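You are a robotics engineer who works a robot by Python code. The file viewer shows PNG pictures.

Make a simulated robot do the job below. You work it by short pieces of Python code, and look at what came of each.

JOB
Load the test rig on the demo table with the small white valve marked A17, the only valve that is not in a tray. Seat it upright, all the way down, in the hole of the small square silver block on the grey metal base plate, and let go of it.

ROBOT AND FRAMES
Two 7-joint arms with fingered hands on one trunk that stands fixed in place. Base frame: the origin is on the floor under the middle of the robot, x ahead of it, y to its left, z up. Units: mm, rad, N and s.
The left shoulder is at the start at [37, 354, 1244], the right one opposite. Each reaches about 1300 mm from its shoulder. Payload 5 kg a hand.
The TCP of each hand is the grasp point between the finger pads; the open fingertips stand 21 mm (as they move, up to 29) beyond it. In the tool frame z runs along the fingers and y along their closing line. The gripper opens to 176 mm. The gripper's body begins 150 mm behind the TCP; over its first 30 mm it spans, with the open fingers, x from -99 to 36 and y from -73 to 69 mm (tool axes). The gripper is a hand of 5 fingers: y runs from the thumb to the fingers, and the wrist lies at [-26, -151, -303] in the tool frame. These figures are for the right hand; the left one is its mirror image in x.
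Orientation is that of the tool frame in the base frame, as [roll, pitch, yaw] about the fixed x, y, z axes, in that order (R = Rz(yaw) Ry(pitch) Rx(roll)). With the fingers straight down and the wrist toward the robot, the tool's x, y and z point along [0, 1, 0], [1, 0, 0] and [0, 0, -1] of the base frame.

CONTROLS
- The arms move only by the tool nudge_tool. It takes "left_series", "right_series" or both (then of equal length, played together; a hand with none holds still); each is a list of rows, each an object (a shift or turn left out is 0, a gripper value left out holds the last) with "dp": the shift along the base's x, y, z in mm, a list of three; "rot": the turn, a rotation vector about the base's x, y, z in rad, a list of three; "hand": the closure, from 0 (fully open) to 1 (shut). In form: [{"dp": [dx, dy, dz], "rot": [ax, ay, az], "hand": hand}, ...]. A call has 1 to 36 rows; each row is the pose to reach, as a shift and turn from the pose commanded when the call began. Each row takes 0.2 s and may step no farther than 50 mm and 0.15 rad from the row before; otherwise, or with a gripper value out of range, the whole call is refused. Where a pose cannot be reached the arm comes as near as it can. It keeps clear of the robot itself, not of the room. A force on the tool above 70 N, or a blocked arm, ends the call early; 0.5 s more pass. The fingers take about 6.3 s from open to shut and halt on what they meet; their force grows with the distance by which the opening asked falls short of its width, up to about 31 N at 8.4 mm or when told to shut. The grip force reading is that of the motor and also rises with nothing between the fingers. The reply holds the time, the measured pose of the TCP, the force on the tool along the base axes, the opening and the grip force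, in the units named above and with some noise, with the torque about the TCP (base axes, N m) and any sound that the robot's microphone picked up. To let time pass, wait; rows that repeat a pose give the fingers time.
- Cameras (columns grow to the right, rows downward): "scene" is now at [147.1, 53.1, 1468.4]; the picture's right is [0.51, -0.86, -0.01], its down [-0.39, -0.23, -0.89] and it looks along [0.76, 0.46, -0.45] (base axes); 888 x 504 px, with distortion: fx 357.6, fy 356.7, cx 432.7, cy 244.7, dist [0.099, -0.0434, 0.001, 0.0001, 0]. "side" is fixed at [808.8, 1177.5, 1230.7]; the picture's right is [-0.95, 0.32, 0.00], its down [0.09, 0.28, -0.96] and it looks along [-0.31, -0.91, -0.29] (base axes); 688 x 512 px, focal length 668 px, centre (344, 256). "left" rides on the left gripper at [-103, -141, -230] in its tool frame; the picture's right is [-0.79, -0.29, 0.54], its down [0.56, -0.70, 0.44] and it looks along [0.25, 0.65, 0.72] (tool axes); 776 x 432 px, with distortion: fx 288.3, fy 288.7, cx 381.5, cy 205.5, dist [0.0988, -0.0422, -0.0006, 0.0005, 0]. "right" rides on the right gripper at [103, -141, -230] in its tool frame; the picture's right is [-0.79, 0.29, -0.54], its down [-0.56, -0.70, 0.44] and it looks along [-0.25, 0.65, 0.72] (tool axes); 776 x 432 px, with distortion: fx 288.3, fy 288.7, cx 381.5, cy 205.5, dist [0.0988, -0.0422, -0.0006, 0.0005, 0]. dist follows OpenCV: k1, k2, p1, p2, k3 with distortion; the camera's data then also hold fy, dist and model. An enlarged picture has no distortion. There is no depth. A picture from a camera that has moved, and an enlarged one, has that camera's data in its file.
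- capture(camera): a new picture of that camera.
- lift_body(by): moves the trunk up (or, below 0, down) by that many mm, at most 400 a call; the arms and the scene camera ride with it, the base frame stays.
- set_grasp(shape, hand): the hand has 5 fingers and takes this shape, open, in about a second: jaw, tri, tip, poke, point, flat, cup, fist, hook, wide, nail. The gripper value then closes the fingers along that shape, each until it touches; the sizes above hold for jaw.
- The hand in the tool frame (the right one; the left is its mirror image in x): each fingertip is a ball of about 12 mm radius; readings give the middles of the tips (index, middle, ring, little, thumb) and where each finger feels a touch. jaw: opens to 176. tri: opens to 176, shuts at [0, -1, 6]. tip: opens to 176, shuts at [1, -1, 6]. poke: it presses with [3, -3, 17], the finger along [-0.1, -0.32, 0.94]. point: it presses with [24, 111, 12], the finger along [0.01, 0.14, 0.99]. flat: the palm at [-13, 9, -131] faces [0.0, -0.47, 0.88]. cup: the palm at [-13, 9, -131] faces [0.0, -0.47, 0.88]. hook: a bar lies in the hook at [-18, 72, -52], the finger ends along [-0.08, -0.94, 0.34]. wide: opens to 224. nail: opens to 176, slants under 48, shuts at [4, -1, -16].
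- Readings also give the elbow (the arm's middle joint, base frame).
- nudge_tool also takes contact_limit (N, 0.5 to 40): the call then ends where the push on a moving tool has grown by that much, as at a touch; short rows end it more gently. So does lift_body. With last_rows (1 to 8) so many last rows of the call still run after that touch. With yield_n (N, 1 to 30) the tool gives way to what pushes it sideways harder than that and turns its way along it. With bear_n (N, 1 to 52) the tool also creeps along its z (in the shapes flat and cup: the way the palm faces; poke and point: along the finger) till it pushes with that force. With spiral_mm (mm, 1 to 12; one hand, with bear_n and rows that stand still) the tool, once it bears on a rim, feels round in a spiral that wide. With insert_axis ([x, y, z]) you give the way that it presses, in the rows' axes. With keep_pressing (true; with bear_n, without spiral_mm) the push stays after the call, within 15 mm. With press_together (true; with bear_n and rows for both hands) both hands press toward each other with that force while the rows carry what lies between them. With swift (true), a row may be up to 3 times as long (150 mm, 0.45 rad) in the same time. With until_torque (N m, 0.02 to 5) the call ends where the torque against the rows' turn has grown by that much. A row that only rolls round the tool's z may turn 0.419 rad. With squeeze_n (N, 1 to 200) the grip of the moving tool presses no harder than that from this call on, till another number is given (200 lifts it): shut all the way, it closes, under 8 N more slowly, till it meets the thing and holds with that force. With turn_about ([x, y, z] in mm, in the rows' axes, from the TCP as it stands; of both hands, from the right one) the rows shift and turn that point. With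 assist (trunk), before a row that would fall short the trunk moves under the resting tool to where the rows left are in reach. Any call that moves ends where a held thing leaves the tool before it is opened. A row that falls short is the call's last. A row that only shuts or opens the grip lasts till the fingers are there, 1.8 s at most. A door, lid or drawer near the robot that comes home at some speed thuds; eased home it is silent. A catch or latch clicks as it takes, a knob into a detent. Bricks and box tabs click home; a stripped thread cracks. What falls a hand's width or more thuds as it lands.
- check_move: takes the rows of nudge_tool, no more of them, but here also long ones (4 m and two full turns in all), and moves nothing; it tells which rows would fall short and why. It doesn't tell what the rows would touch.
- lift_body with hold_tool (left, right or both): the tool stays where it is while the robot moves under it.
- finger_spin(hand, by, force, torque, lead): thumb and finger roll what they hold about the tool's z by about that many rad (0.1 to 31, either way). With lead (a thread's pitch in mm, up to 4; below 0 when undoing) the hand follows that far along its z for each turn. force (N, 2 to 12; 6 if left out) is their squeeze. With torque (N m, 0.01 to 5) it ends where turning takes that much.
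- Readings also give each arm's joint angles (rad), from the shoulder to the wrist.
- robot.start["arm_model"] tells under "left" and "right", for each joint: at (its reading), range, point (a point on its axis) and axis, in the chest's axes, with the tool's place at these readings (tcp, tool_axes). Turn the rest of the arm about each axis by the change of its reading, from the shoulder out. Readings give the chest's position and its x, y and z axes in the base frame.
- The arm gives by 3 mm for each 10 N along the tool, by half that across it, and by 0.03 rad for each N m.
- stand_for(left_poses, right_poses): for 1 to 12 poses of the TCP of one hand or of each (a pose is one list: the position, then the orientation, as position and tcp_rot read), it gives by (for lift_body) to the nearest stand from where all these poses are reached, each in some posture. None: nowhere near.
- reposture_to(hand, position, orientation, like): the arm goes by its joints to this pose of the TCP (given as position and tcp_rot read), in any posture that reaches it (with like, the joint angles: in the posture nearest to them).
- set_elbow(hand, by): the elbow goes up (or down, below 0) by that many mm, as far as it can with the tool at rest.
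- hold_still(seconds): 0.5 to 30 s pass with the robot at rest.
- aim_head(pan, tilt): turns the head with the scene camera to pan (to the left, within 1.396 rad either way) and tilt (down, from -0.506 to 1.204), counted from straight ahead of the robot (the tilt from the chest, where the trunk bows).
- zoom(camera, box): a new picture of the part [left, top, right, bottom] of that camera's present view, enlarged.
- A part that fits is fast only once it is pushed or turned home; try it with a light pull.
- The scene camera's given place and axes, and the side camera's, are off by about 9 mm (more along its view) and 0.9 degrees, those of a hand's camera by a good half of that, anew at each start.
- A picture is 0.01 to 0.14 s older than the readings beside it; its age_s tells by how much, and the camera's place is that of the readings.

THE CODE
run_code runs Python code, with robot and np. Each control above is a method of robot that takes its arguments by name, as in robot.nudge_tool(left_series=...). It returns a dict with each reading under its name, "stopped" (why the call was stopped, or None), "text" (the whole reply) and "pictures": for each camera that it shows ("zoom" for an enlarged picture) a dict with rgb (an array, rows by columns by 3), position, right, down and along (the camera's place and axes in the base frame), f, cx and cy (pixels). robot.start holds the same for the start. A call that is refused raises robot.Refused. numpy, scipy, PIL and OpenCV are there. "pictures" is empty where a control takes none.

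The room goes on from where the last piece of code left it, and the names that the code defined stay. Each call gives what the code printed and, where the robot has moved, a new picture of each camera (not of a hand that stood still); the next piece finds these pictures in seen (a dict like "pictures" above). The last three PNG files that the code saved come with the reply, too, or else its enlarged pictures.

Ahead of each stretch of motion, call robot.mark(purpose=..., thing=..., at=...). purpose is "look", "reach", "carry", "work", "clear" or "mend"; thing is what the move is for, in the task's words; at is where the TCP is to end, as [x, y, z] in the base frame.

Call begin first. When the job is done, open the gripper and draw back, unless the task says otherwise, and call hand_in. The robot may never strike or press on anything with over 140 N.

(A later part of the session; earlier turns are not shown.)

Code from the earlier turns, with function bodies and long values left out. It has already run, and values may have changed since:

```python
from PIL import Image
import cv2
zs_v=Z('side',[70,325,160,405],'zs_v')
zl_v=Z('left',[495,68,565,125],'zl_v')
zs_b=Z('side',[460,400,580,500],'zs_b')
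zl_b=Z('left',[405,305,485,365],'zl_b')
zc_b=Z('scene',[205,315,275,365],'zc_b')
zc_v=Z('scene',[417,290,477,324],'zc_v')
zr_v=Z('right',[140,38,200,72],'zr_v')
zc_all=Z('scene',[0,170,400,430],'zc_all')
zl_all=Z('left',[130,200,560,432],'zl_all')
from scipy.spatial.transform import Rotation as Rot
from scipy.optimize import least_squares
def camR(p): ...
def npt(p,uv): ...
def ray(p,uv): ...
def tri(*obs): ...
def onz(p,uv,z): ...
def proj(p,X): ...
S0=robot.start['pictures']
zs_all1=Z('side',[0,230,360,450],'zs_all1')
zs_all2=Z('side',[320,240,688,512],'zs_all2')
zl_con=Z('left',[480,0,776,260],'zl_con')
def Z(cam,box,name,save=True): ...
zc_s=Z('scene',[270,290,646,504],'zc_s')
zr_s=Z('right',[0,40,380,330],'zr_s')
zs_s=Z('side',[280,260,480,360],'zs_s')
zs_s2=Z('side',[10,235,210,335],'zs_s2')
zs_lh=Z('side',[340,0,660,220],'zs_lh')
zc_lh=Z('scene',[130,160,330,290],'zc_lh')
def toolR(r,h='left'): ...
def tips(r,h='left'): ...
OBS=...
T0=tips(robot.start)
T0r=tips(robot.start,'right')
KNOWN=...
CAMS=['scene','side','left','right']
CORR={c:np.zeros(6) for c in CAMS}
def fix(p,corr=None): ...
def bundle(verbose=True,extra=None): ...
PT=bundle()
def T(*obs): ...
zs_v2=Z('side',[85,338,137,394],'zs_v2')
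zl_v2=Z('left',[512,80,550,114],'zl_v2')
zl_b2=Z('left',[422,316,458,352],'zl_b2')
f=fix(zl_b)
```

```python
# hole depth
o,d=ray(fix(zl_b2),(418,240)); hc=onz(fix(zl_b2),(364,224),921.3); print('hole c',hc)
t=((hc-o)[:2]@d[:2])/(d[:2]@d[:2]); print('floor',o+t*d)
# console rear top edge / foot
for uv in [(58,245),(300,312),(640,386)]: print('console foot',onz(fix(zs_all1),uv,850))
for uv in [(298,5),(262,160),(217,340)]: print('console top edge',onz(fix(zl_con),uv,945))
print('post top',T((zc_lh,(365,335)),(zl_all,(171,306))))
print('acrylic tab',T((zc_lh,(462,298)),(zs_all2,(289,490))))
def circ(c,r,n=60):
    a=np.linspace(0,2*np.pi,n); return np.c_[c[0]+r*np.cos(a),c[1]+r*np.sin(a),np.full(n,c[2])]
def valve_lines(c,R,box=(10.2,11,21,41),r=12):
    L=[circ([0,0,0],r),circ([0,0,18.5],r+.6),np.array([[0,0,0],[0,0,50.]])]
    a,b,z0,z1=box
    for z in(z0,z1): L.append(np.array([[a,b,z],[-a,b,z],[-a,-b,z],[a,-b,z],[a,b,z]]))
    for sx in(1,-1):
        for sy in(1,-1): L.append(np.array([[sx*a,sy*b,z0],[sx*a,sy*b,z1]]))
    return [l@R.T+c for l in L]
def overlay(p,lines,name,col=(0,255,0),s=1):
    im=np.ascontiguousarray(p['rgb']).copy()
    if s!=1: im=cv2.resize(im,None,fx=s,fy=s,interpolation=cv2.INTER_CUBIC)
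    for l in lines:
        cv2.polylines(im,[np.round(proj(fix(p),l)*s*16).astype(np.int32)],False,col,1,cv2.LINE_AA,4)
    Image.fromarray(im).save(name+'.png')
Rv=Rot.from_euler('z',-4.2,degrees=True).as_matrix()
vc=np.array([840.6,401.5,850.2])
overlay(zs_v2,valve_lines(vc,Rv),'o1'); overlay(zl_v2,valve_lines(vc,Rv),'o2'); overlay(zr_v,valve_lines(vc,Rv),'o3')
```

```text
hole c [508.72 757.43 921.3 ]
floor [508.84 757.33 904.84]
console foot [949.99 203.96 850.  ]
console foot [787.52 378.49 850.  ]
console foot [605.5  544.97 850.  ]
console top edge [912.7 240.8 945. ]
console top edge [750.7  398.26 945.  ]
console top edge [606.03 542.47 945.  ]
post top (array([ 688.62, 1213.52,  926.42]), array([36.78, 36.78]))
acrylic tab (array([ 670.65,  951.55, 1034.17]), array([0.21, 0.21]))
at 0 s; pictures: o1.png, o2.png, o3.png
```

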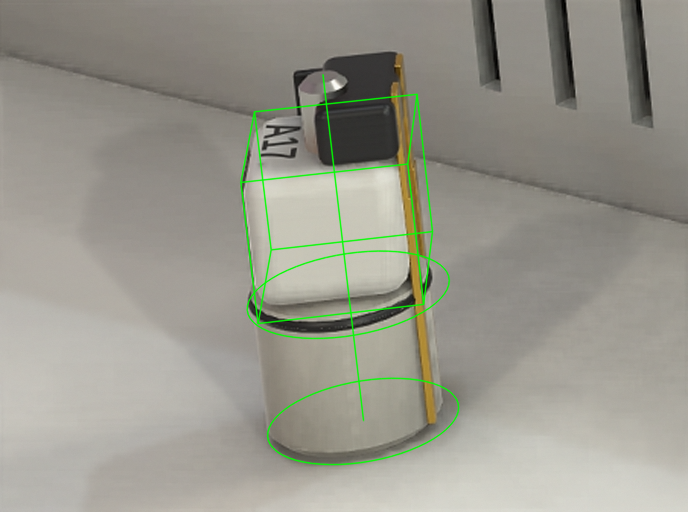

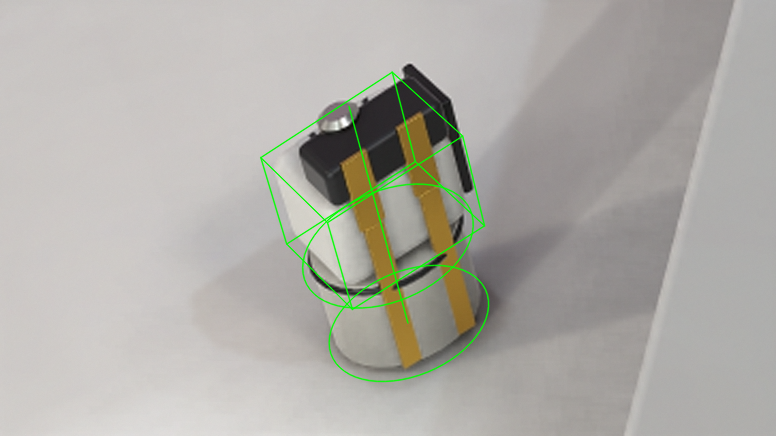

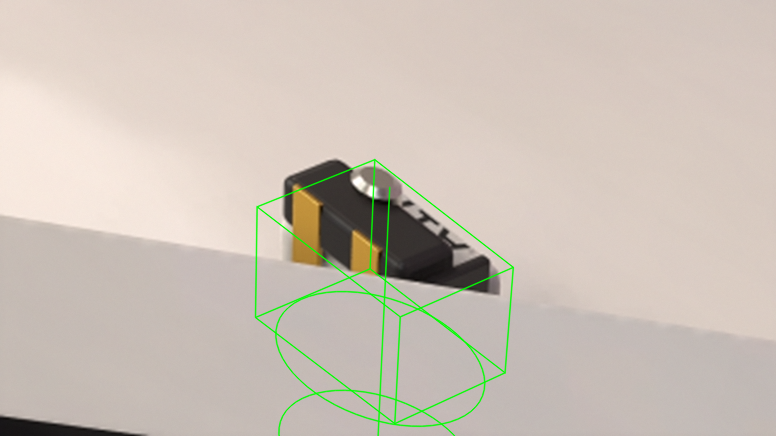

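```python
vc=np.array([841.7,401.3,850.4])
def valve_lines(c,R,box=(9.8,10.5,22,41),r=11):
    L=[circ([0,0,0],r),circ([0,0,18.8],r+.6),np.array([[0,0,0],[0,0,50.]])]
    a,b,z0,z1=box
    for z in(z0,z1): L.append(np.array([[a,b,z],[-a,b,z],[-a,-b,z],[a,-b,z],[a,b,z]]))
    for sx in(1,-1):
        for sy in(1,-1): L.append(np.array([[sx*a,sy*b,z0],[sx*a,sy*b,z1]]))
    return [l@R.T+c for l in L]
overlay(zs_v2,valve_lines(vc,Rv),'o1'); overlay(zl_v2,valve_lines(vc,Rv),'o2')
def dense(pts,n=15):
    pts=np.array(pts,float); return np.concatenate([np.linspace(a,b,n,endpoint=False) for a,b in zip(pts[:-1],pts[1:])])
hs=dense([(358,172),(365,190),(410,208),(430,225),(436,250),(425,285),(400,318),(370,342),(335,353),(300,358)])
fc=fix(zc_all)
for p,pts in [(zl_all,[(230,378),(280,368),(320,342),(360,324),(538,420)]),(zs_all2,[(525,238),(570,272),(620,305),(680,345)])]:
    fp=fix(p)
    for uv in pts:
        c=sorted([(tri((fp,uv),(fc,h))[1][0],i) for i,h in enumerate(hs)])[:2]
        print(p['cam'],uv,[(round(e,1),hs[i].round().tolist(),tri((fp,uv),(fc,hs[i]))[0].round().tolist()) for e,i in c])
P0=np.array(robot.start['left_position'])
def row(P,yaw): return {'dp':(np.array(P)-P0).tolist(),'rot':[0,0,yaw]}
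r=robot.check_move(left_series=[row([842,401,980],-.075),row([842,401,890],-.075),row([842,401,980],-.075),row([509,757,985],-.075),row([509,757,940],-.075)])
print(r['text'])
```

```text
left (230, 378) [(np.float64(0.0), [359.0, 176.0], [513.0, 1023.0, 1021.0]), (np.float64(0.1), [360.0, 177.0], [515.0, 1028.0, 1017.0])]
left (280, 368) [(np.float64(0.2), [374.0, 194.0], [503.0, 973.0, 1015.0]), (np.float64(1.0), [407.0, 309.0], [715.0, 1610.0, 409.0])]
left (320, 342) [(np.float64(0.4), [398.0, 203.0], [508.0, 933.0, 1011.0]), (np.float64(0.5), [426.0, 283.0], [616.0, 1216.0, 706.0])]
left (360, 324) [(np.float64(0.0), [433.0, 259.0], [553.0, 1004.0, 873.0]), (np.float64(0.2), [414.0, 211.0], [503.0, 887.0, 1016.0])]
left (538, 420) [(np.float64(0.1), [358.0, 172.0], [395.0, 695.0, 1175.0]), (np.float64(0.2), [358.0, 173.0], [395.0, 695.0, 1174.0])]
side (525, 238) [(np.float64(0.0), [435.0, 252.0], [477.0, 806.0, 1003.0]), (np.float64(0.1), [436.0, 248.0], [480.0, 810.0, 1005.0])]
side (570, 272) [(np.float64(0.1), [426.0, 222.0], [498.0, 855.0, 1015.0]), (np.float64(0.1), [415.0, 298.0], [437.0, 792.0, 973.0])]
side (620, 305) [(np.float64(0.3), [414.0, 211.0], [502.0, 883.0, 1018.0]), (np.float64(0.3), [392.0, 324.0], [411.0, 796.0, 955.0])]
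side (680, 345) [(np.float64(0.3), [368.0, 343.0], [390.0, 812.0, 939.0]), (np.float64(0.6), [370.0, 342.0], [391.0, 812.0, 939.0])]
every row is in reach
left fingertips at the last pose, as now bent (base frame): [[606.0, 739.0, 935.0], [608.0, 769.0, 934.0], [611.0, 798.0, 941.0], [610.0, 825.0, 973.0], [406.0, 764.0, 937.0]]
at 0 s; pictures: scene, side, o1.png, o2.png
```

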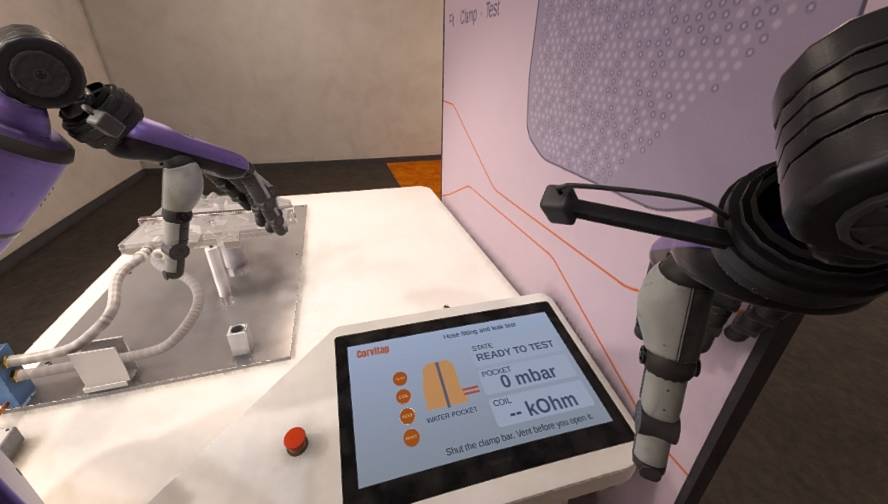

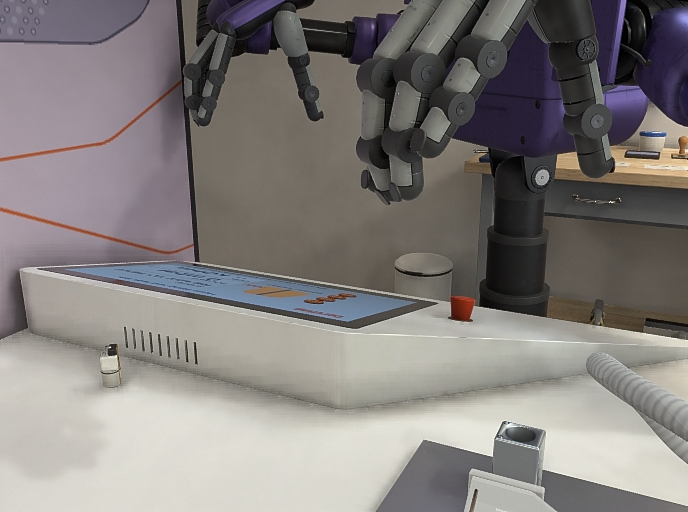

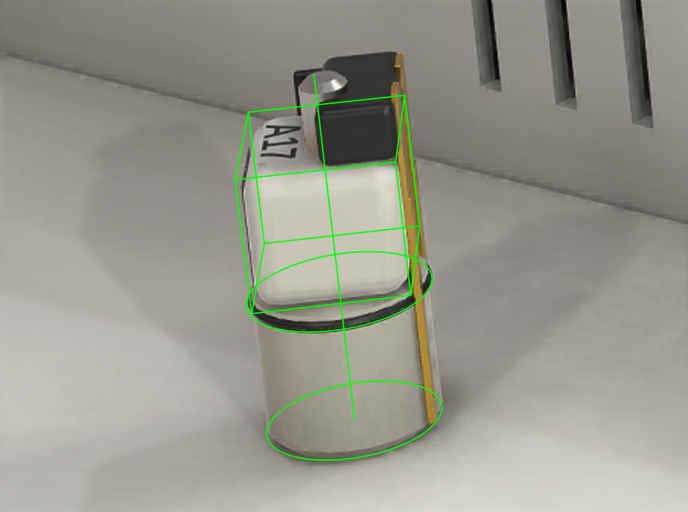

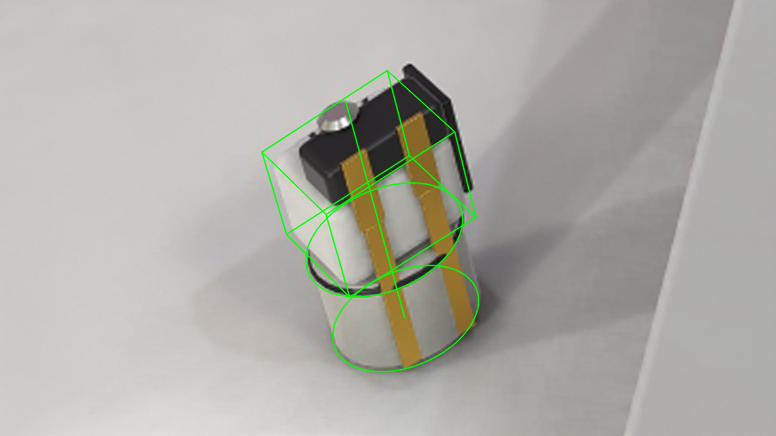

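```python
for uv in [(290,92),(430,52),(578,14)]: print('table edge',onz(fix(S0['left']),uv,850))
Rdown=np.array([[0,1,0],[1,0,0],[0,0,-1.]]).T
def Rt(yaw,lean):  # lean>0: hand leans toward tool +x
    return Rot.from_euler('z',yaw,degrees=True).as_matrix()@Rot.from_euler('x',-lean,degrees=True).as_matrix()@Rdown
print(Rt(0,15))
R0=toolR(robot.start)
def rowR(P,R,P0=P0,R0=R0): return {'dp':(np.array(P)-P0).tolist(),'rot':Rot.from_matrix(R@R0.T).as_rotvec().tolist()}
for lean in (10,15):
  for yp in (-90,-100,-110):
    r=robot.check_move(left_series=[rowR([842,401,980],Rt(-4.2,lean)),rowR([842,401,890],Rt(-4.2,lean)),rowR([842,420,980],Rt(-4.2,lean)),rowR([680,600,990],Rt(yp/2,lean)),rowR([509,757,975],Rt(yp,lean)),rowR([509,757,940],Rt(yp,lean)),rowR([560,720,1080],Rt(yp,lean))])
    print(lean,yp,r['text'].split('\n')[0:-1])
AM=robot.start['arm_model']['left']
Cp=np.array(robot.start['chest position']);Ca=np.array(robot.start['chest axes']).T
def fk(q):
    R=np.eye(3);t=np.zeros(3);pts=[]
    for i in range(7):
        p=np.array(AM['point'][i]);a=np.array(AM['axis'][i]);pts.append(R@p+t)
        Ri=Rot.from_rotvec(a/np.linalg.norm(a)*(q[i]-AM['at'][i])).as_matrix()
        t=R@(p-Ri@p)+t;R=R@Ri
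    return Cp+Ca@(R@np.array(AM['tcp'])+t),Ca@R@np.array(AM['tool_axes']).T,Cp+np.array(pts)@Ca.T
lo,hi=np.array(AM['range']).T
def ik(P,R,q0):
    def f(q):
        p,Rq,_=fk(q); return np.r_[p-P,300*Rot.from_matrix(Rq@R.T).as_rotvec(),2*(q-q0)]
    s=least_squares(f,q0,bounds=(lo,hi)); return s.x,np.abs(s.fun[:6]).max()
q=np.array(AM['at'])
for P,R in [([680,550,1060],Rt(-2,7)),([842,401,980],Rt(-4.2,12)),([842,401,890],Rt(-4.2,12)),([760,500,980],Rt(-25,12)),([680,600,980],Rt(-50,12)),([600,680,980],Rt(-75,12)),([509,757,975],Rt(-100,12)),([509,757,944],Rt(-100,12))]:
    q,e=ik(np.array(P,float),R,q); pts=fk(q)[2]; print(P,q,round(e,2),'elbow',pts[3].round(),'wrist',pts[5].round())
```

```text
table edge [1788.02 1010.05  850.  ]
table edge [1260.11  460.88  850.  ]
table edge [982.88 207.87 850.  ]
[[ 0.    1.    0.  ]
 [ 0.97  0.   -0.26]
 [-0.26  0.   -0.97]]
10 -90 ['every row is in reach']
10 -100 ['every row is in reach']
10 -110 ['every row is in reach']
15 -90 ['every row is in reach']
15 -100 ['every row is in reach']
15 -110 ['every row is in reach']
[680, 550, 1060] [ 0.69  0.88  0.03  2.03  1.05 -1.81  0.42] 0.02 elbow [ 252.  741. 1010.] wrist [ 531.  618. 1357.]
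[842, 401, 980] [ 0.87  0.59 -0.26  1.74  0.81 -1.64  0.4 ] 0.01 elbow [364. 623. 976.] wrist [ 698.  500. 1271.]
[842, 401, 890] [ 0.74  0.59 -0.27  1.73  0.77 -1.51  0.37] 0.0 elbow [326. 622. 935.] wrist [ 698.  500. 1181.]
[760, 500, 980] [ 0.76  0.74 -0.08  1.7   1.17 -1.68 -0.03] 0.01 elbow [302. 689. 982.] wrist [ 661.  644. 1271.]
[680, 600, 980] [ 0.74  0.83  0.03  1.53  1.46 -1.88 -0.54] 0.01 elbow [ 275.  725. 1006.] wrist [ 651.  772. 1271.]
[600, 680, 980] [ 0.78  1.03 -0.15  1.39  1.75 -2.01 -0.98] 0.01 elbow [ 235.  780. 1071.] wrist [ 646.  848. 1271.]
[509, 757, 975] [ 1.08  1.34 -0.82  1.36  2.06 -2.01 -1.51] 0.06 elbow [ 169.  834. 1192.] wrist [ 622.  890. 1266.]
[509, 757, 944] [ 1.04  1.34 -0.84  1.36  2.05 -1.96 -1.55] 0.0 elbow [ 166.  835. 1187.] wrist [ 622.  890. 1235.]
at 0 s; pictures: scene, side
```

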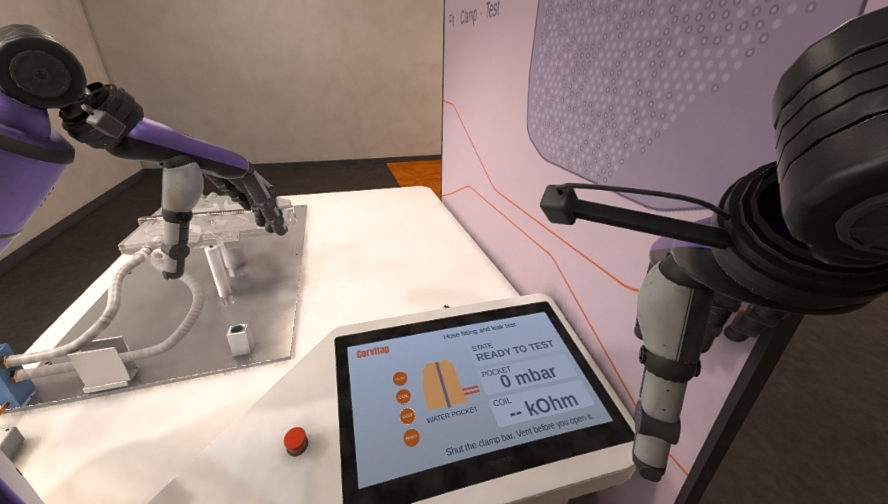

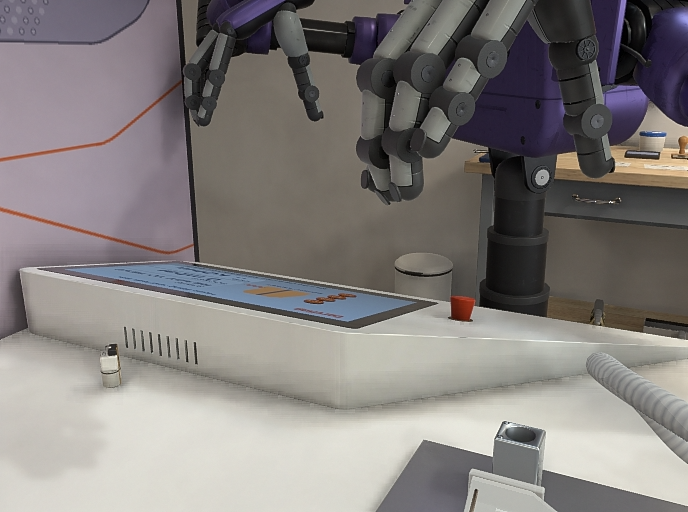

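```python
Cp0=Cp.copy()
for lift in (100,150,200):
    Cp=Cp0+[0,0,lift]; q=np.array(AM['at']); print('lift',lift)
    for P,R in [(P0,R0),([680,550,1060],Rt(-2,7)),([842,401,980],Rt(-4.2,12)),([842,401,890],Rt(-4.2,12)),([760,500,980],Rt(-25,12)),([680,600,980],Rt(-50,12)),([600,680,980],Rt(-75,12)),([509,757,975],Rt(-100,12)),([509,757,944],Rt(-100,12)),([560,700,1080],Rt(-100,12))]:
        q,e=ik(np.array(P,float),R,q); pts=fk(q)[2]; print(P,q,round(e,2),'elbow',pts[3].round(),'wrist',pts[5].round())
Cp=Cp0
```

```text
lift 100
[ 516.5  703.6 1142.3] [ 0.01  1.05  0.74  2.19  1.22 -1.76  0.23] 0.0 elbow [  51.  799. 1114.] wrist [ 366.  729. 1445.]
[680, 550, 1060] [ 0.47  0.81  0.11  2.06  0.94 -1.7   0.34] 0.01 elbow [ 205.  719. 1045.] wrist [ 531.  618. 1357.]
[842, 401, 980] [ 0.7   0.52 -0.2   1.73  0.72 -1.54  0.32] 0.01 elbow [ 325.  598. 1015.] wrist [ 698.  500. 1271.]
[842, 401, 890] [ 0.6   0.51 -0.21  1.68  0.68 -1.4   0.28] 0.0 elbow [290. 591. 983.] wrist [ 698.  500. 1181.]
[760, 500, 980] [ 0.6   0.68 -0.03  1.69  1.1  -1.59 -0.13] 0.01 elbow [ 267.  669. 1030.] wrist [ 661.  644. 1271.]
[680, 600, 980] [ 0.59  0.79  0.06  1.52  1.39 -1.79 -0.64] 0.01 elbow [ 244.  710. 1059.] wrist [ 651.  772. 1271.]
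[600, 680, 980] [ 0.61  0.91  0.    1.38  1.58 -2.01 -1.08] 0.01 elbow [ 227.  750. 1103.] wrist [ 646.  848. 1271.]
[509, 757, 975] [ 0.66  1.22 -0.4   1.35  1.88 -2.01 -1.56] 0.02 elbow [ 169.  819. 1211.] wrist [ 622.  890. 1266.]
[509, 757, 944] [ 0.63  1.21 -0.41  1.33  1.86 -1.97 -1.6 ] 0.0 elbow [ 167.  816. 1202.] wrist [ 622.  890. 1235.]
[560, 700, 1080] [ 1.14  1.22 -0.81  1.35  2.02 -2.01 -1.4 ] 0.04 elbow [ 222.  814. 1271.] wrist [ 673.  833. 1371.]
lift 150
[ 516.5  703.6 1142.3] [-0.06  0.97  0.73  2.2   1.15 -1.71  0.19] 0.01 elbow [  31.  780. 1131.] wrist [ 366.  729. 1445.]
[680, 550, 1060] [ 0.38  0.76  0.13  2.05  0.88 -1.65  0.29] 0.01 elbow [ 184.  701. 1064.] wrist [ 531.  618. 1357.]
[842, 401, 980] [ 0.63  0.48 -0.17  1.71  0.67 -1.49  0.27] 0.01 elbow [ 307.  580. 1038.] wrist [ 698.  500. 1271.]
[842, 401, 890] [ 0.54  0.46 -0.18  1.64  0.63 -1.35  0.22] 0.0 elbow [ 274.  571. 1010.] wrist [ 698.  500. 1181.]
[760, 500, 980] [ 0.54  0.65 -0.01  1.67  1.06 -1.54 -0.18] 0.01 elbow [ 252.  655. 1056.] wrist [ 661.  644. 1271.]
[680, 600, 980] [ 0.53  0.76  0.08  1.5   1.35 -1.75 -0.7 ] 0.01 elbow [ 232.  700. 1089.] wrist [ 651.  772. 1271.]
[600, 680, 980] [ 0.56  0.85  0.05  1.36  1.49 -2.   -1.15] 0.01 elbow [ 224.  732. 1124.] wrist [ 646.  848. 1271.]
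[509, 757, 975] [ 0.56  1.15 -0.3   1.32  1.78 -2.01 -1.61] 0.02 elbow [ 170.  806. 1223.] wrist [ 622.  890. 1266.]
[509, 757, 944] [ 0.54  1.13 -0.31  1.3   1.76 -1.98 -1.64] 0.0 elbow [ 169.  802. 1213.] wrist [ 622.  890. 1235.]
[560, 700, 1080] [ 0.95  1.17 -0.62  1.35  1.93 -2.01 -1.43] 0.02 elbow [ 221.  806. 1281.] wrist [ 673.  833. 1371.]
lift 200
[ 516.5  703.6 1142.3] [-0.13  0.9   0.72  2.21  1.09 -1.65  0.14] 0.01 elbow [   8.  761. 1154.] wrist [ 366.  729. 1445.]
[680, 550, 1060] [ 0.31  0.71  0.15  2.04  0.82 -1.59  0.24] 0.01 elbow [ 162.  682. 1087.] wrist [ 531.  618. 1357.]
[842, 401, 980] [ 0.57  0.44 -0.14  1.67  0.62 -1.43  0.21] 0.01 elbow [ 289.  562. 1065.] wrist [ 698.  500. 1271.]
[842, 401, 890] [ 0.49  0.42 -0.15  1.59  0.6  -1.28  0.16] 0.0 elbow [ 260.  552. 1041.] wrist [ 698.  500. 1181.]
[760, 500, 980] [ 0.49  0.61  0.    1.64  1.02 -1.49 -0.24] 0.01 elbow [ 237.  640. 1085.] wrist [ 661.  644. 1271.]
[680, 600, 980] [ 0.49  0.73  0.08  1.47  1.32 -1.71 -0.77] 0.01 elbow [ 222.  689. 1120.] wrist [ 651.  772. 1271.]
[600, 680, 980] [ 0.52  0.83  0.05  1.32  1.45 -1.95 -1.21] 0.01 elbow [ 216.  724. 1157.] wrist [ 646.  848. 1271.]
[509, 757, 975] [ 0.5   1.08 -0.23  1.29  1.68 -2.01 -1.65] 0.01 elbow [ 172.  790. 1238.] wrist [ 622.  890. 1266.]
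[509, 757, 944] [ 0.48  1.06 -0.24  1.26  1.65 -1.98 -1.69] 0.0 elbow [ 172.  785. 1228.] wrist [ 622.  890. 1235.]
[560, 700, 1080] [ 0.81  1.12 -0.49  1.34  1.84 -2.01 -1.46] 0.02 elbow [ 219.  796. 1293.] wrist [ 673.  833. 1371.]
at 0 s; pictures: none, as the robot has not moved
```

```python
from scipy.special import comb
CMD={'P':np.array(robot.start['left_position'],float),'R':toolR(robot.start)}
def bez(C,s):
    n=len(C)-1; return sum(comb(n,i)*s**i*(1-s)**(n-i)*np.array(c,float) for i,c in enumerate(C))
def ease(t): t=np.clip(t,0,1); return t*t*(3-2*t)
def path(via,R1,n,hand=None,rspan=(0,1),hspan=1.0):
    P0,R0=CMD['P'],CMD['R']; rv=Rot.from_matrix(R1@R0.T).as_rotvec(); rows=[]
    for i in range(1,n+1):
        t=i/n
        d={'dp':(bez([P0]+list(via),ease(t))-P0).tolist(),'rot':(rv*ease((t-rspan[0])/(rspan[1]-rspan[0]))).tolist()}
        if hand is not None: d['hand']=float(hand[0]+(hand[1]-hand[0])*min(1,t/hspan))
        rows.append(d)
    return rows
def show(r):
    for k in r:
        if k.startswith('left') or k in('stopped','clock','chest position') or 'sound' in k: print(k,r[k])
def go(rows,**kw):
    r=robot.nudge_tool(left_series=rows,**kw)
    if r['stopped'] is None and 'bear_n' not in kw:
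        CMD['P']=CMD['P']+np.array(rows[-1].get('dp',[0,0,0])); CMD['R']=Rot.from_rotvec(rows[-1].get('rot',[0,0,0])).as_matrix()@CMD['R']
    else:
        CMD['P']=np.array(r['left_position'],float); CMD['R']=toolR(r)
    show(r); print('cmd',CMD['P']); return r
LEAN=12
Rg=Rt(-4.2,LEAN)
H=np.array([842,402,955.])
robot.mark(purpose='reach',thing='small white valve marked A17',at=[842,402,889])
r=robot.set_grasp(shape='tip',hand='left'); show(r)
rows=path([[680,560,1130],[842,402,1060],H],Rg,28,hand=(0,.75),hspan=.82,rspan=(0,.85))
r1=go(rows)
print(tips(r1))
```

```text
stopped None
clock 0.9
left_position [514.3, 703.2, 1142.5]
left_tcp_rot [-3.138, -0.004, 1.576]
left_force [-0.1, -0.3, 0.3]
left_ft_torque [0.05, -0.03, -0.03]
left_opening 168.3
left_finger_force 0.0
left_shape tip
left_fingertips [[-0.8, 100.3, 4.6], [15.1, -7.4, -74.6], [44.5, -12.3, -92.9], [63.9, -16.3, -98.3], [-0.5, -100.5, 3.9]]
left_joint angles [0.131, 1.204, 0.768, 2.142, 1.379, -1.85, 0.312]
left_elbow [73.0, 827.2, 1090.6]
chest position [35.0, 0.3, 1244.9]
stopped None
clock 7.9
left_position [840.1, 401.7, 957.1]
left_tcp_rot [-3.141, 0.206, 1.497]
left_force [-0.9, 0.7, 0.3]
left_ft_torque [-0.05, -0.04, 0.02]
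left_opening 47.9
left_finger_force 0.2
left_shape tip
left_fingertips [[-4.5, 33.4, 7.0], [18.5, -5.8, -81.9], [43.1, -11.5, -96.0], [62.9, -14.2, -108.2], [0.1, -35.9, 5.5]]
left_joint angles [-0.745, 2.332, 0.517, 1.794, 1.606, -0.431, 0.908]
left_elbow [321.9, 702.0, 1468.1]
left joints allow a turn about the tool's z of [1.222, -1.571]
chest position [35.3, -0.6, 1244.5]
cmd [842. 402. 955.]
[[ 872.97  393.41  951.15]
 [ 836.93  436.89 1033.49]
 [ 833.25  464.2  1042.26]
 [ 832.17  486.22 1050.15]
 [ 804.22  403.33  951.72]]
at 8 s; pictures: scene, left, side
```

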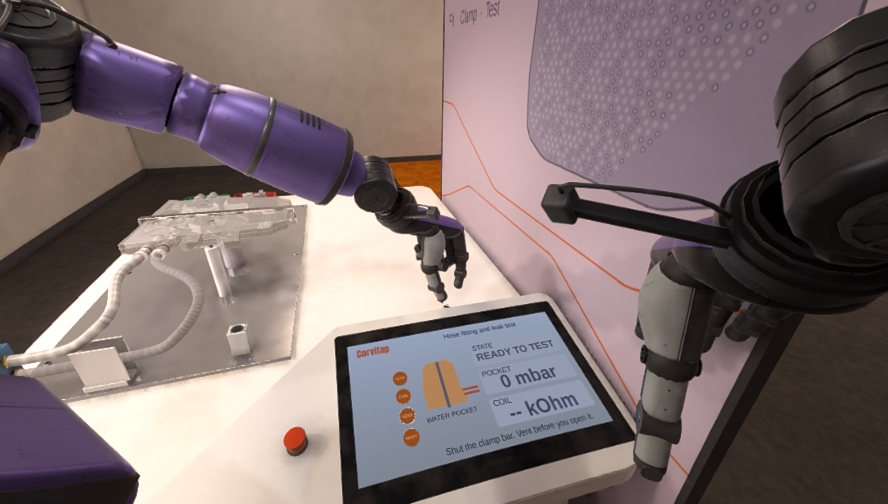

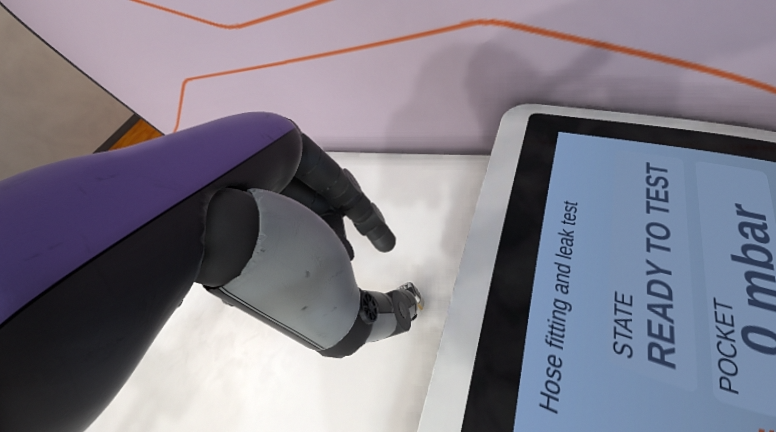

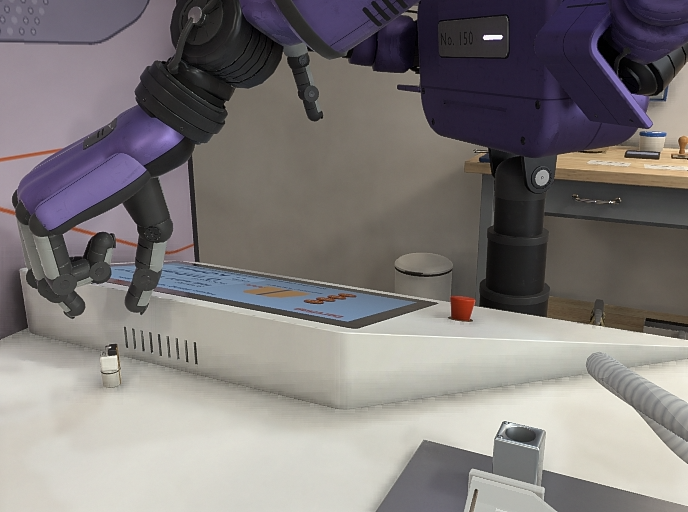

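```python
S1=dict(seen)
for k in S1: S1[k]['cam']=k
a_l=Z('left',[350,225,450,335],'a_l')
a_s=Z('side',[10,210,210,400],'a_s')
a_c=Z('scene',[405,255,490,320],'a_c')
T1=tips(r1)
for p in (a_l,a_s,a_c): print(p['cam'],p['position'],proj(fix(p),np.r_[T1[[0,4]],[PT['pin']]]))
print(proj(fix(S1['left']),PT['TR']))
r=robot.capture(camera='right'); show(r)
```

```text
left [ 695.8  358.5 1204.9] [[329.67  67.26]
 [400.36 323.89]
 [408.24 259.68]]
side [ 808.8 1177.5 1230.7] [[200.69 261.53]
 [367.82 248.73]
 [293.   368.38]]
scene [ 147.3   53.1 1467.8] [[516.66 221.56]
 [390.94 315.85]
 [441.36 388.24]]
[[562.65 131.61]]
stopped None
at 8 s; pictures: a_l.png, a_s.png, a_c.png
```

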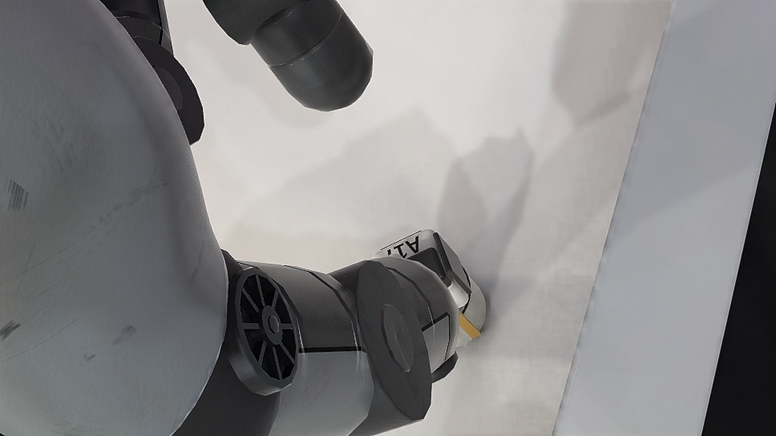

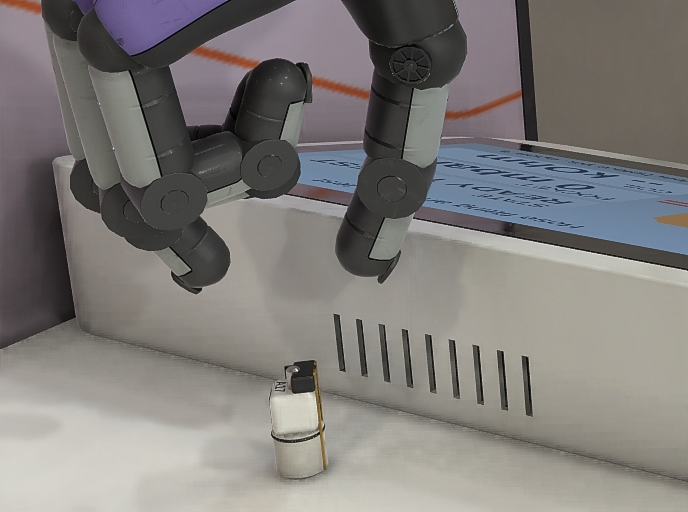

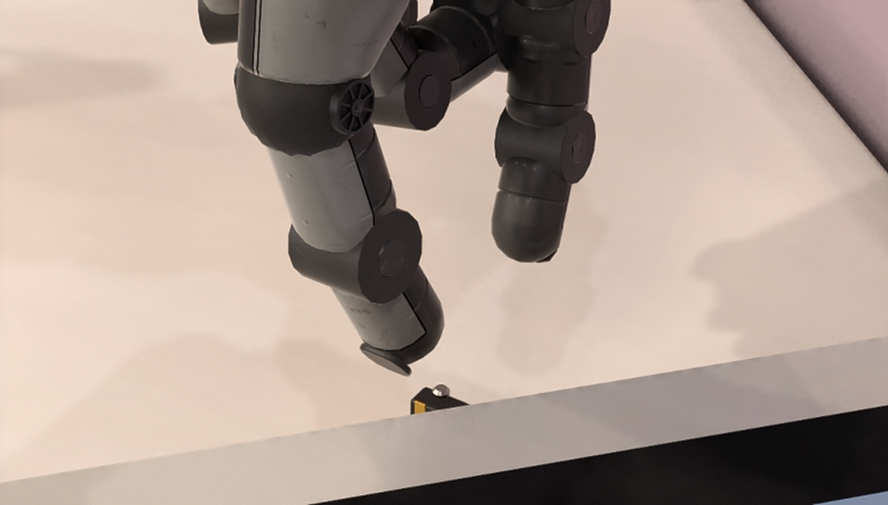

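```python
a_r=Z('right',[90,0,250,90],'a_r')
a_l2=Z('left',[480,90,776,432],'a_l2')
print(proj(fix(a_r),np.r_[T1[[0,4]],[PT['pin']]])); print(proj(fix(a_l2),PT['TR']))
a_c2=Z('scene',[100,170,330,300],'a_c2')
```

```text
[[474.33 113.42]
 [294.08 158.23]
 [373.43 245.44]]
[[390.05  51.74]]
at 8 s; pictures: a_r.png, a_l2.png, a_c2.png
```

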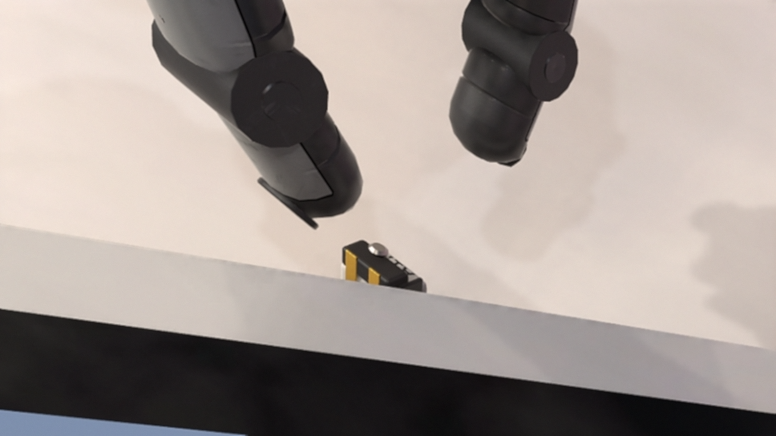

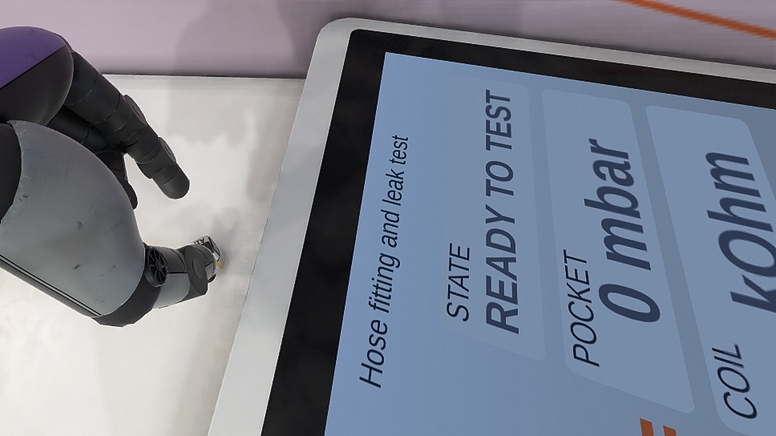

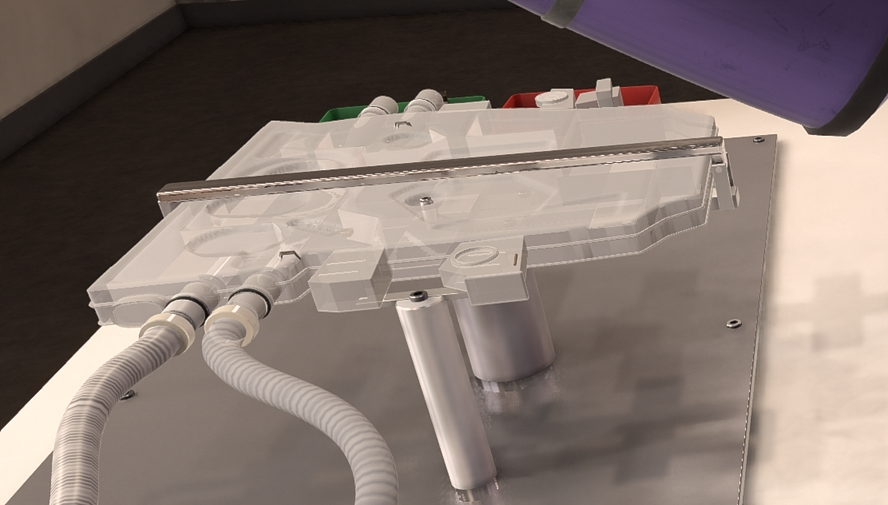

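```python
ix=T((a_s,(203,262)),(a_c,(526,228)),(a_r,(490,122)),(a_l,(329,66))); th=T((a_s,(364,249)),(a_c,(402,322)),(a_r,(316,171)))
pin=T((a_s,(293,368)),(a_c,(441,388)),(a_r,(378,248)))
print('index',ix,T1[0]);print('thumb',th,T1[4]);print('pin',pin,PT['pin'])
print('index s/c',T((a_s,(203,262)),(a_c,(526,228))),'thumb s/c',T((a_s,(364,249)),(a_c,(402,322))),'pin',T((a_s,(293,368)),(a_c,(441,388))))
ip=T((a_s,(394,180)),(a_c,(355,255))); mcp=T((a_s,(418,55)),(a_c,(305,95))); print('thumb IP',ip,'MCP',mcp)
for uv in [(672,2),(612,215),(553,434)]: print('console edge',onz(fix(a_l),uv,945))
def ball(p,c,r=12):
    o=np.array(fix(p)['position']);d=(c-o)/np.linalg.norm(c-o);u=np.cross(d,[0,0,1]);u/=np.linalg.norm(u);v=np.cross(d,u)
    a=np.linspace(0,2*np.pi,50);return c+r*(np.outer(np.cos(a),u)+np.outer(np.sin(a),v))
for p,n in((a_l,'o1'),(a_s,'o2'),(a_r,'o3')): overlay(p,valve_lines(vc,Rv)+[ball(p,ix[0],11),ball(p,th[0],12)],n)
```

```text
index (array([873.72, 390.93, 950.01]), array([1.46, 1.02, 2.32, 2.64])) [872.97 393.41 951.15]
thumb (array([805.91, 399.  , 950.11]), array([0.17, 1.12, 1.16])) [804.22 403.33 951.72]
pin (array([840.66, 402.75, 900.14]), array([0.13, 0.77, 0.81])) [840.52 403.37 900.21]
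index s/c (array([872.52, 389.84, 949.76]), array([0.28, 0.28])) thumb s/c (array([805.52, 399.8 , 950.22]), array([0.39, 0.39])) pin (array([840.46, 403.44, 900.37]), array([0.06, 0.06]))
thumb IP (array([789.94, 407.82, 982.55]), array([1.05, 1.05])) MCP (array([ 776.94,  418.89, 1041.25]), array([0.64, 0.64]))
console edge [843.87 312.22 945.  ]
console edge [805.21 351.3  945.  ]
console edge [771.33 384.8  945.  ]
at 8 s; pictures: o1.png, o2.png, o3.png
```

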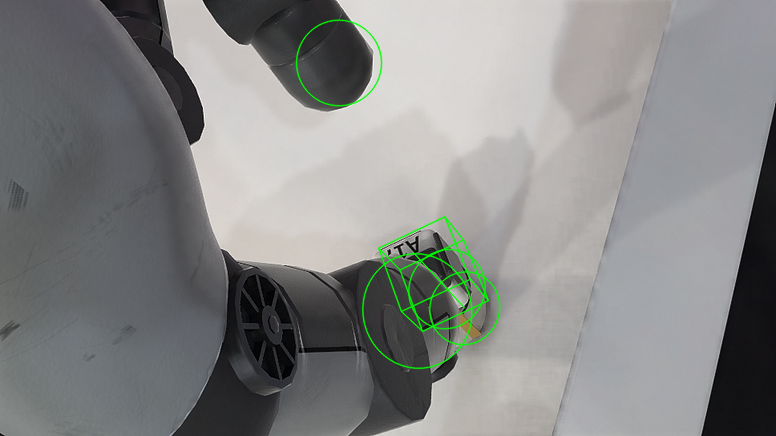

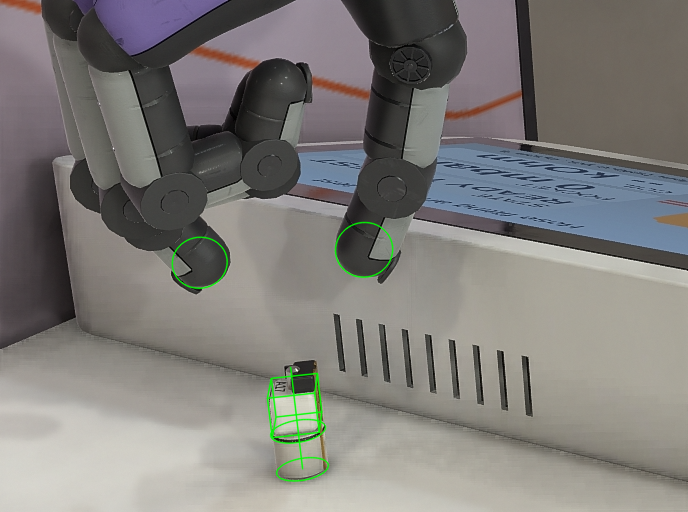

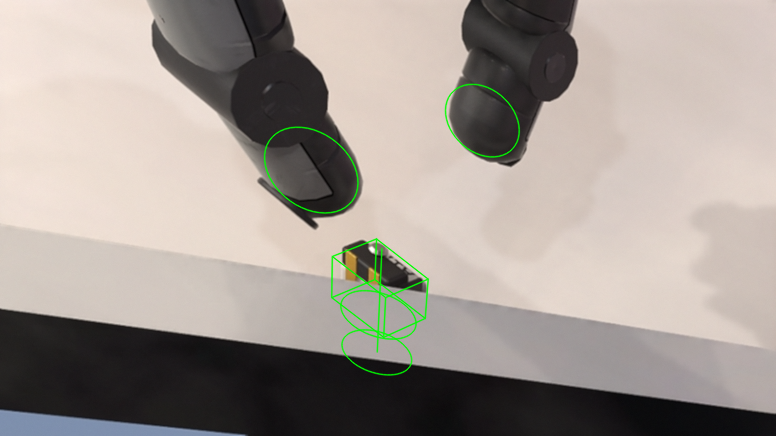

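```python
KNOWN+=[(a_s,(203,262),T1[0],.8),(a_c,(526,228),T1[0],1),(a_r,(490,122),T1[0],1),(a_l,(329,66),T1[0],.8),(a_s,(364,249),T1[4],.8),(a_c,(402,322),T1[4],1),(a_r,(316,171),T1[4],1.2)]
OBS['TR'].append((a_l2,(386,52)))
OBS['pin']+=[(a_s,(293,368)),(a_c,(441,388)),(a_r,(378,248))]
OBS['s1top']=[(zs_v,(353,143)),(zl_v,(376,184)),(zr_v,(308,194))]
OBS['s2top']=[(zs_v,(357,124)),(zl_v,(409,161)),(zr_v,(367,240))]
OBS['s1bot']=[(zs_v,(380,379)),(zl_v,(411,311))]
OBS['s2bot']=[(zl_v2,(467,330)),(a_l,(476,336))]
OBS['vfoot']=[(zs_v2,tuple(proj(fix(zs_v2),vc)[0])),(zl_v2,tuple(proj(fix(zl_v2),vc)[0]))]
PT=bundle()
```

```text
scene [ 2.11 -5.5  27.23] [-0.11  0.95 -0.23] sd [2.63 3.15 1.69] [0.21 0.16 0.11]
side [-0.15 -1.95 -3.18] [-0.08  0.05  0.34] sd [1.88 2.23 1.75] [0.17 0.14 0.14]
left [2.39 1.23 8.95] [ 0.05 -0.96 -0.13] sd [1.23 1.11 1.63] [0.14 0.19 0.14]
right [-1.97  0.3   5.79] [-0.13 -0.15  0.01] sd [2.45 2.07 1.94] [0.17 0.25 0.19]
   pin right [-1.23 -0.53]
  known side [0.44 1.36]
  known side [-1.8  -1.78]
  known side [-2.28  0.36]
  known scene [ 0.24 -0.78]
  known scene [2.4  1.17]
  known scene [1.71 0.01]
  known scene [ 1.69 -0.97]
  known side [1.77 0.94]
  known left [ 1.17 -2.15]
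  known left [-0.15 -0.16]
  known left [-1.79  1.08]
  known side [-1.49 -0.14]
  known scene [ 0.78 -0.17]
  known right [-0.94  1.3 ]
  known left [-0.15 -0.18]
  known side [ 1.21 -0.06]
  known scene [-0.03  0.04]
  known right [-2.66 -0.08]
pin [840.   407.24 901.94] [0.6  0.55 0.54]
hole [508.64 757.64 922.37] [0.95 1.01 0.96]
scA [510.76 739.08 922.92] [0.93 0.97 0.94]
scB [527.25 755.82 923.08] [0.94 1.   0.94]
plate [545.53 649.53 859.6 ] [1.   1.07 1.03]
red [393.17 444.8  919.44] [1.05 1.36 1.18]
TL [574.24 499.08 932.59] [0.76 0.89 0.82]
TR [896.16 179.23 933.75] [0.85 0.99 0.91]
BR [725.29   7.52 873.94] [5.52 1.48 6.52]
BL [403.92 327.17 872.05] [1.06 1.33 1.32]
leak [577.35 371.   911.56] [0.75 0.9  0.88]
coil [553.02 346.3  903.01] [0.78 0.95 0.96]
vent [528.48 321.78 894.34] [0.8  1.01 1.04]
reset [503.97 296.84 885.66] [0.82 1.08 1.13]
s1top [831.25 410.48 901.02] [0.63 0.59 0.58]
s2top [830.62 401.58 901.02] [0.62 0.59 0.58]
s1bot [831.5  410.52 852.89] [0.7  0.77 0.71]
s2bot [830.77 401.35 853.18] [1.08 0.64 1.4 ]
vfoot [841.18 405.55 852.55] [0.69 0.75 0.69]
cost 25.96909457779213 99
at 8 s; pictures: none, as the robot has not moved
```

```python
vc=PT['vfoot'].copy()
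CMD['P']=np.array(r1['left_position'],float)
Rg=Rt(0,LEAN)
pin_t=np.array([-1.8,-1.2,6.2])
G=np.array([840.6,405.2,885.3])-Rg@pin_t
print(G)
robot.mark(purpose='reach',thing='small white valve marked A17',at=G.round(1).tolist())
rows=path([G+[0,0,35],G],Rg,12,hand=(.75,.82),rspan=(0,.6))
r2=go(rows,contact_limit=6)
T2=tips(r2);print(T2)
b_s=Z('side',[60,310,160,400],'b_s'); b_l=Z('left',[350,225,440,325],'b_l'); b_r=Z('right',[120,15,220,75],'b_r')
```

```text
[841.8  408.25 890.99]
stopped None
clock 11.4
left_position [841.7, 406.7, 890.2]
left_tcp_rot [-3.137, 0.213, 1.568]
left_force [0.2, -0.4, -0.4]
left_ft_torque [-0.02, -0.03, 0.0]
left_opening 44.0
left_finger_force 3.9
left_shape tip
left_fingertips [[-10.5, 32.9, 6.4], [23.0, -8.6, -85.3], [43.0, -12.4, -97.9], [64.9, -13.9, -109.2], [-0.9, -24.9, 4.2]]
left_joint angles [-0.829, 2.358, 0.478, 1.798, 1.325, -0.37, 1.232]
left_elbow [342.4, 696.1, 1444.1]
left joints allow a turn about the tool's z of [0.0, -1.396]
chest position [35.5, -0.6, 1244.5]
cmd [841.8  408.25 890.99]
[[874.54 394.96 886.02]
 [833.61 447.24 968.75]
 [829.93 469.47 976.85]
 [828.54 493.27 983.27]
 [816.78 405.03 886.4 ]]
at 12 s; pictures: scene, left, side, b_s.png, b_l.png, b_r.png
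```

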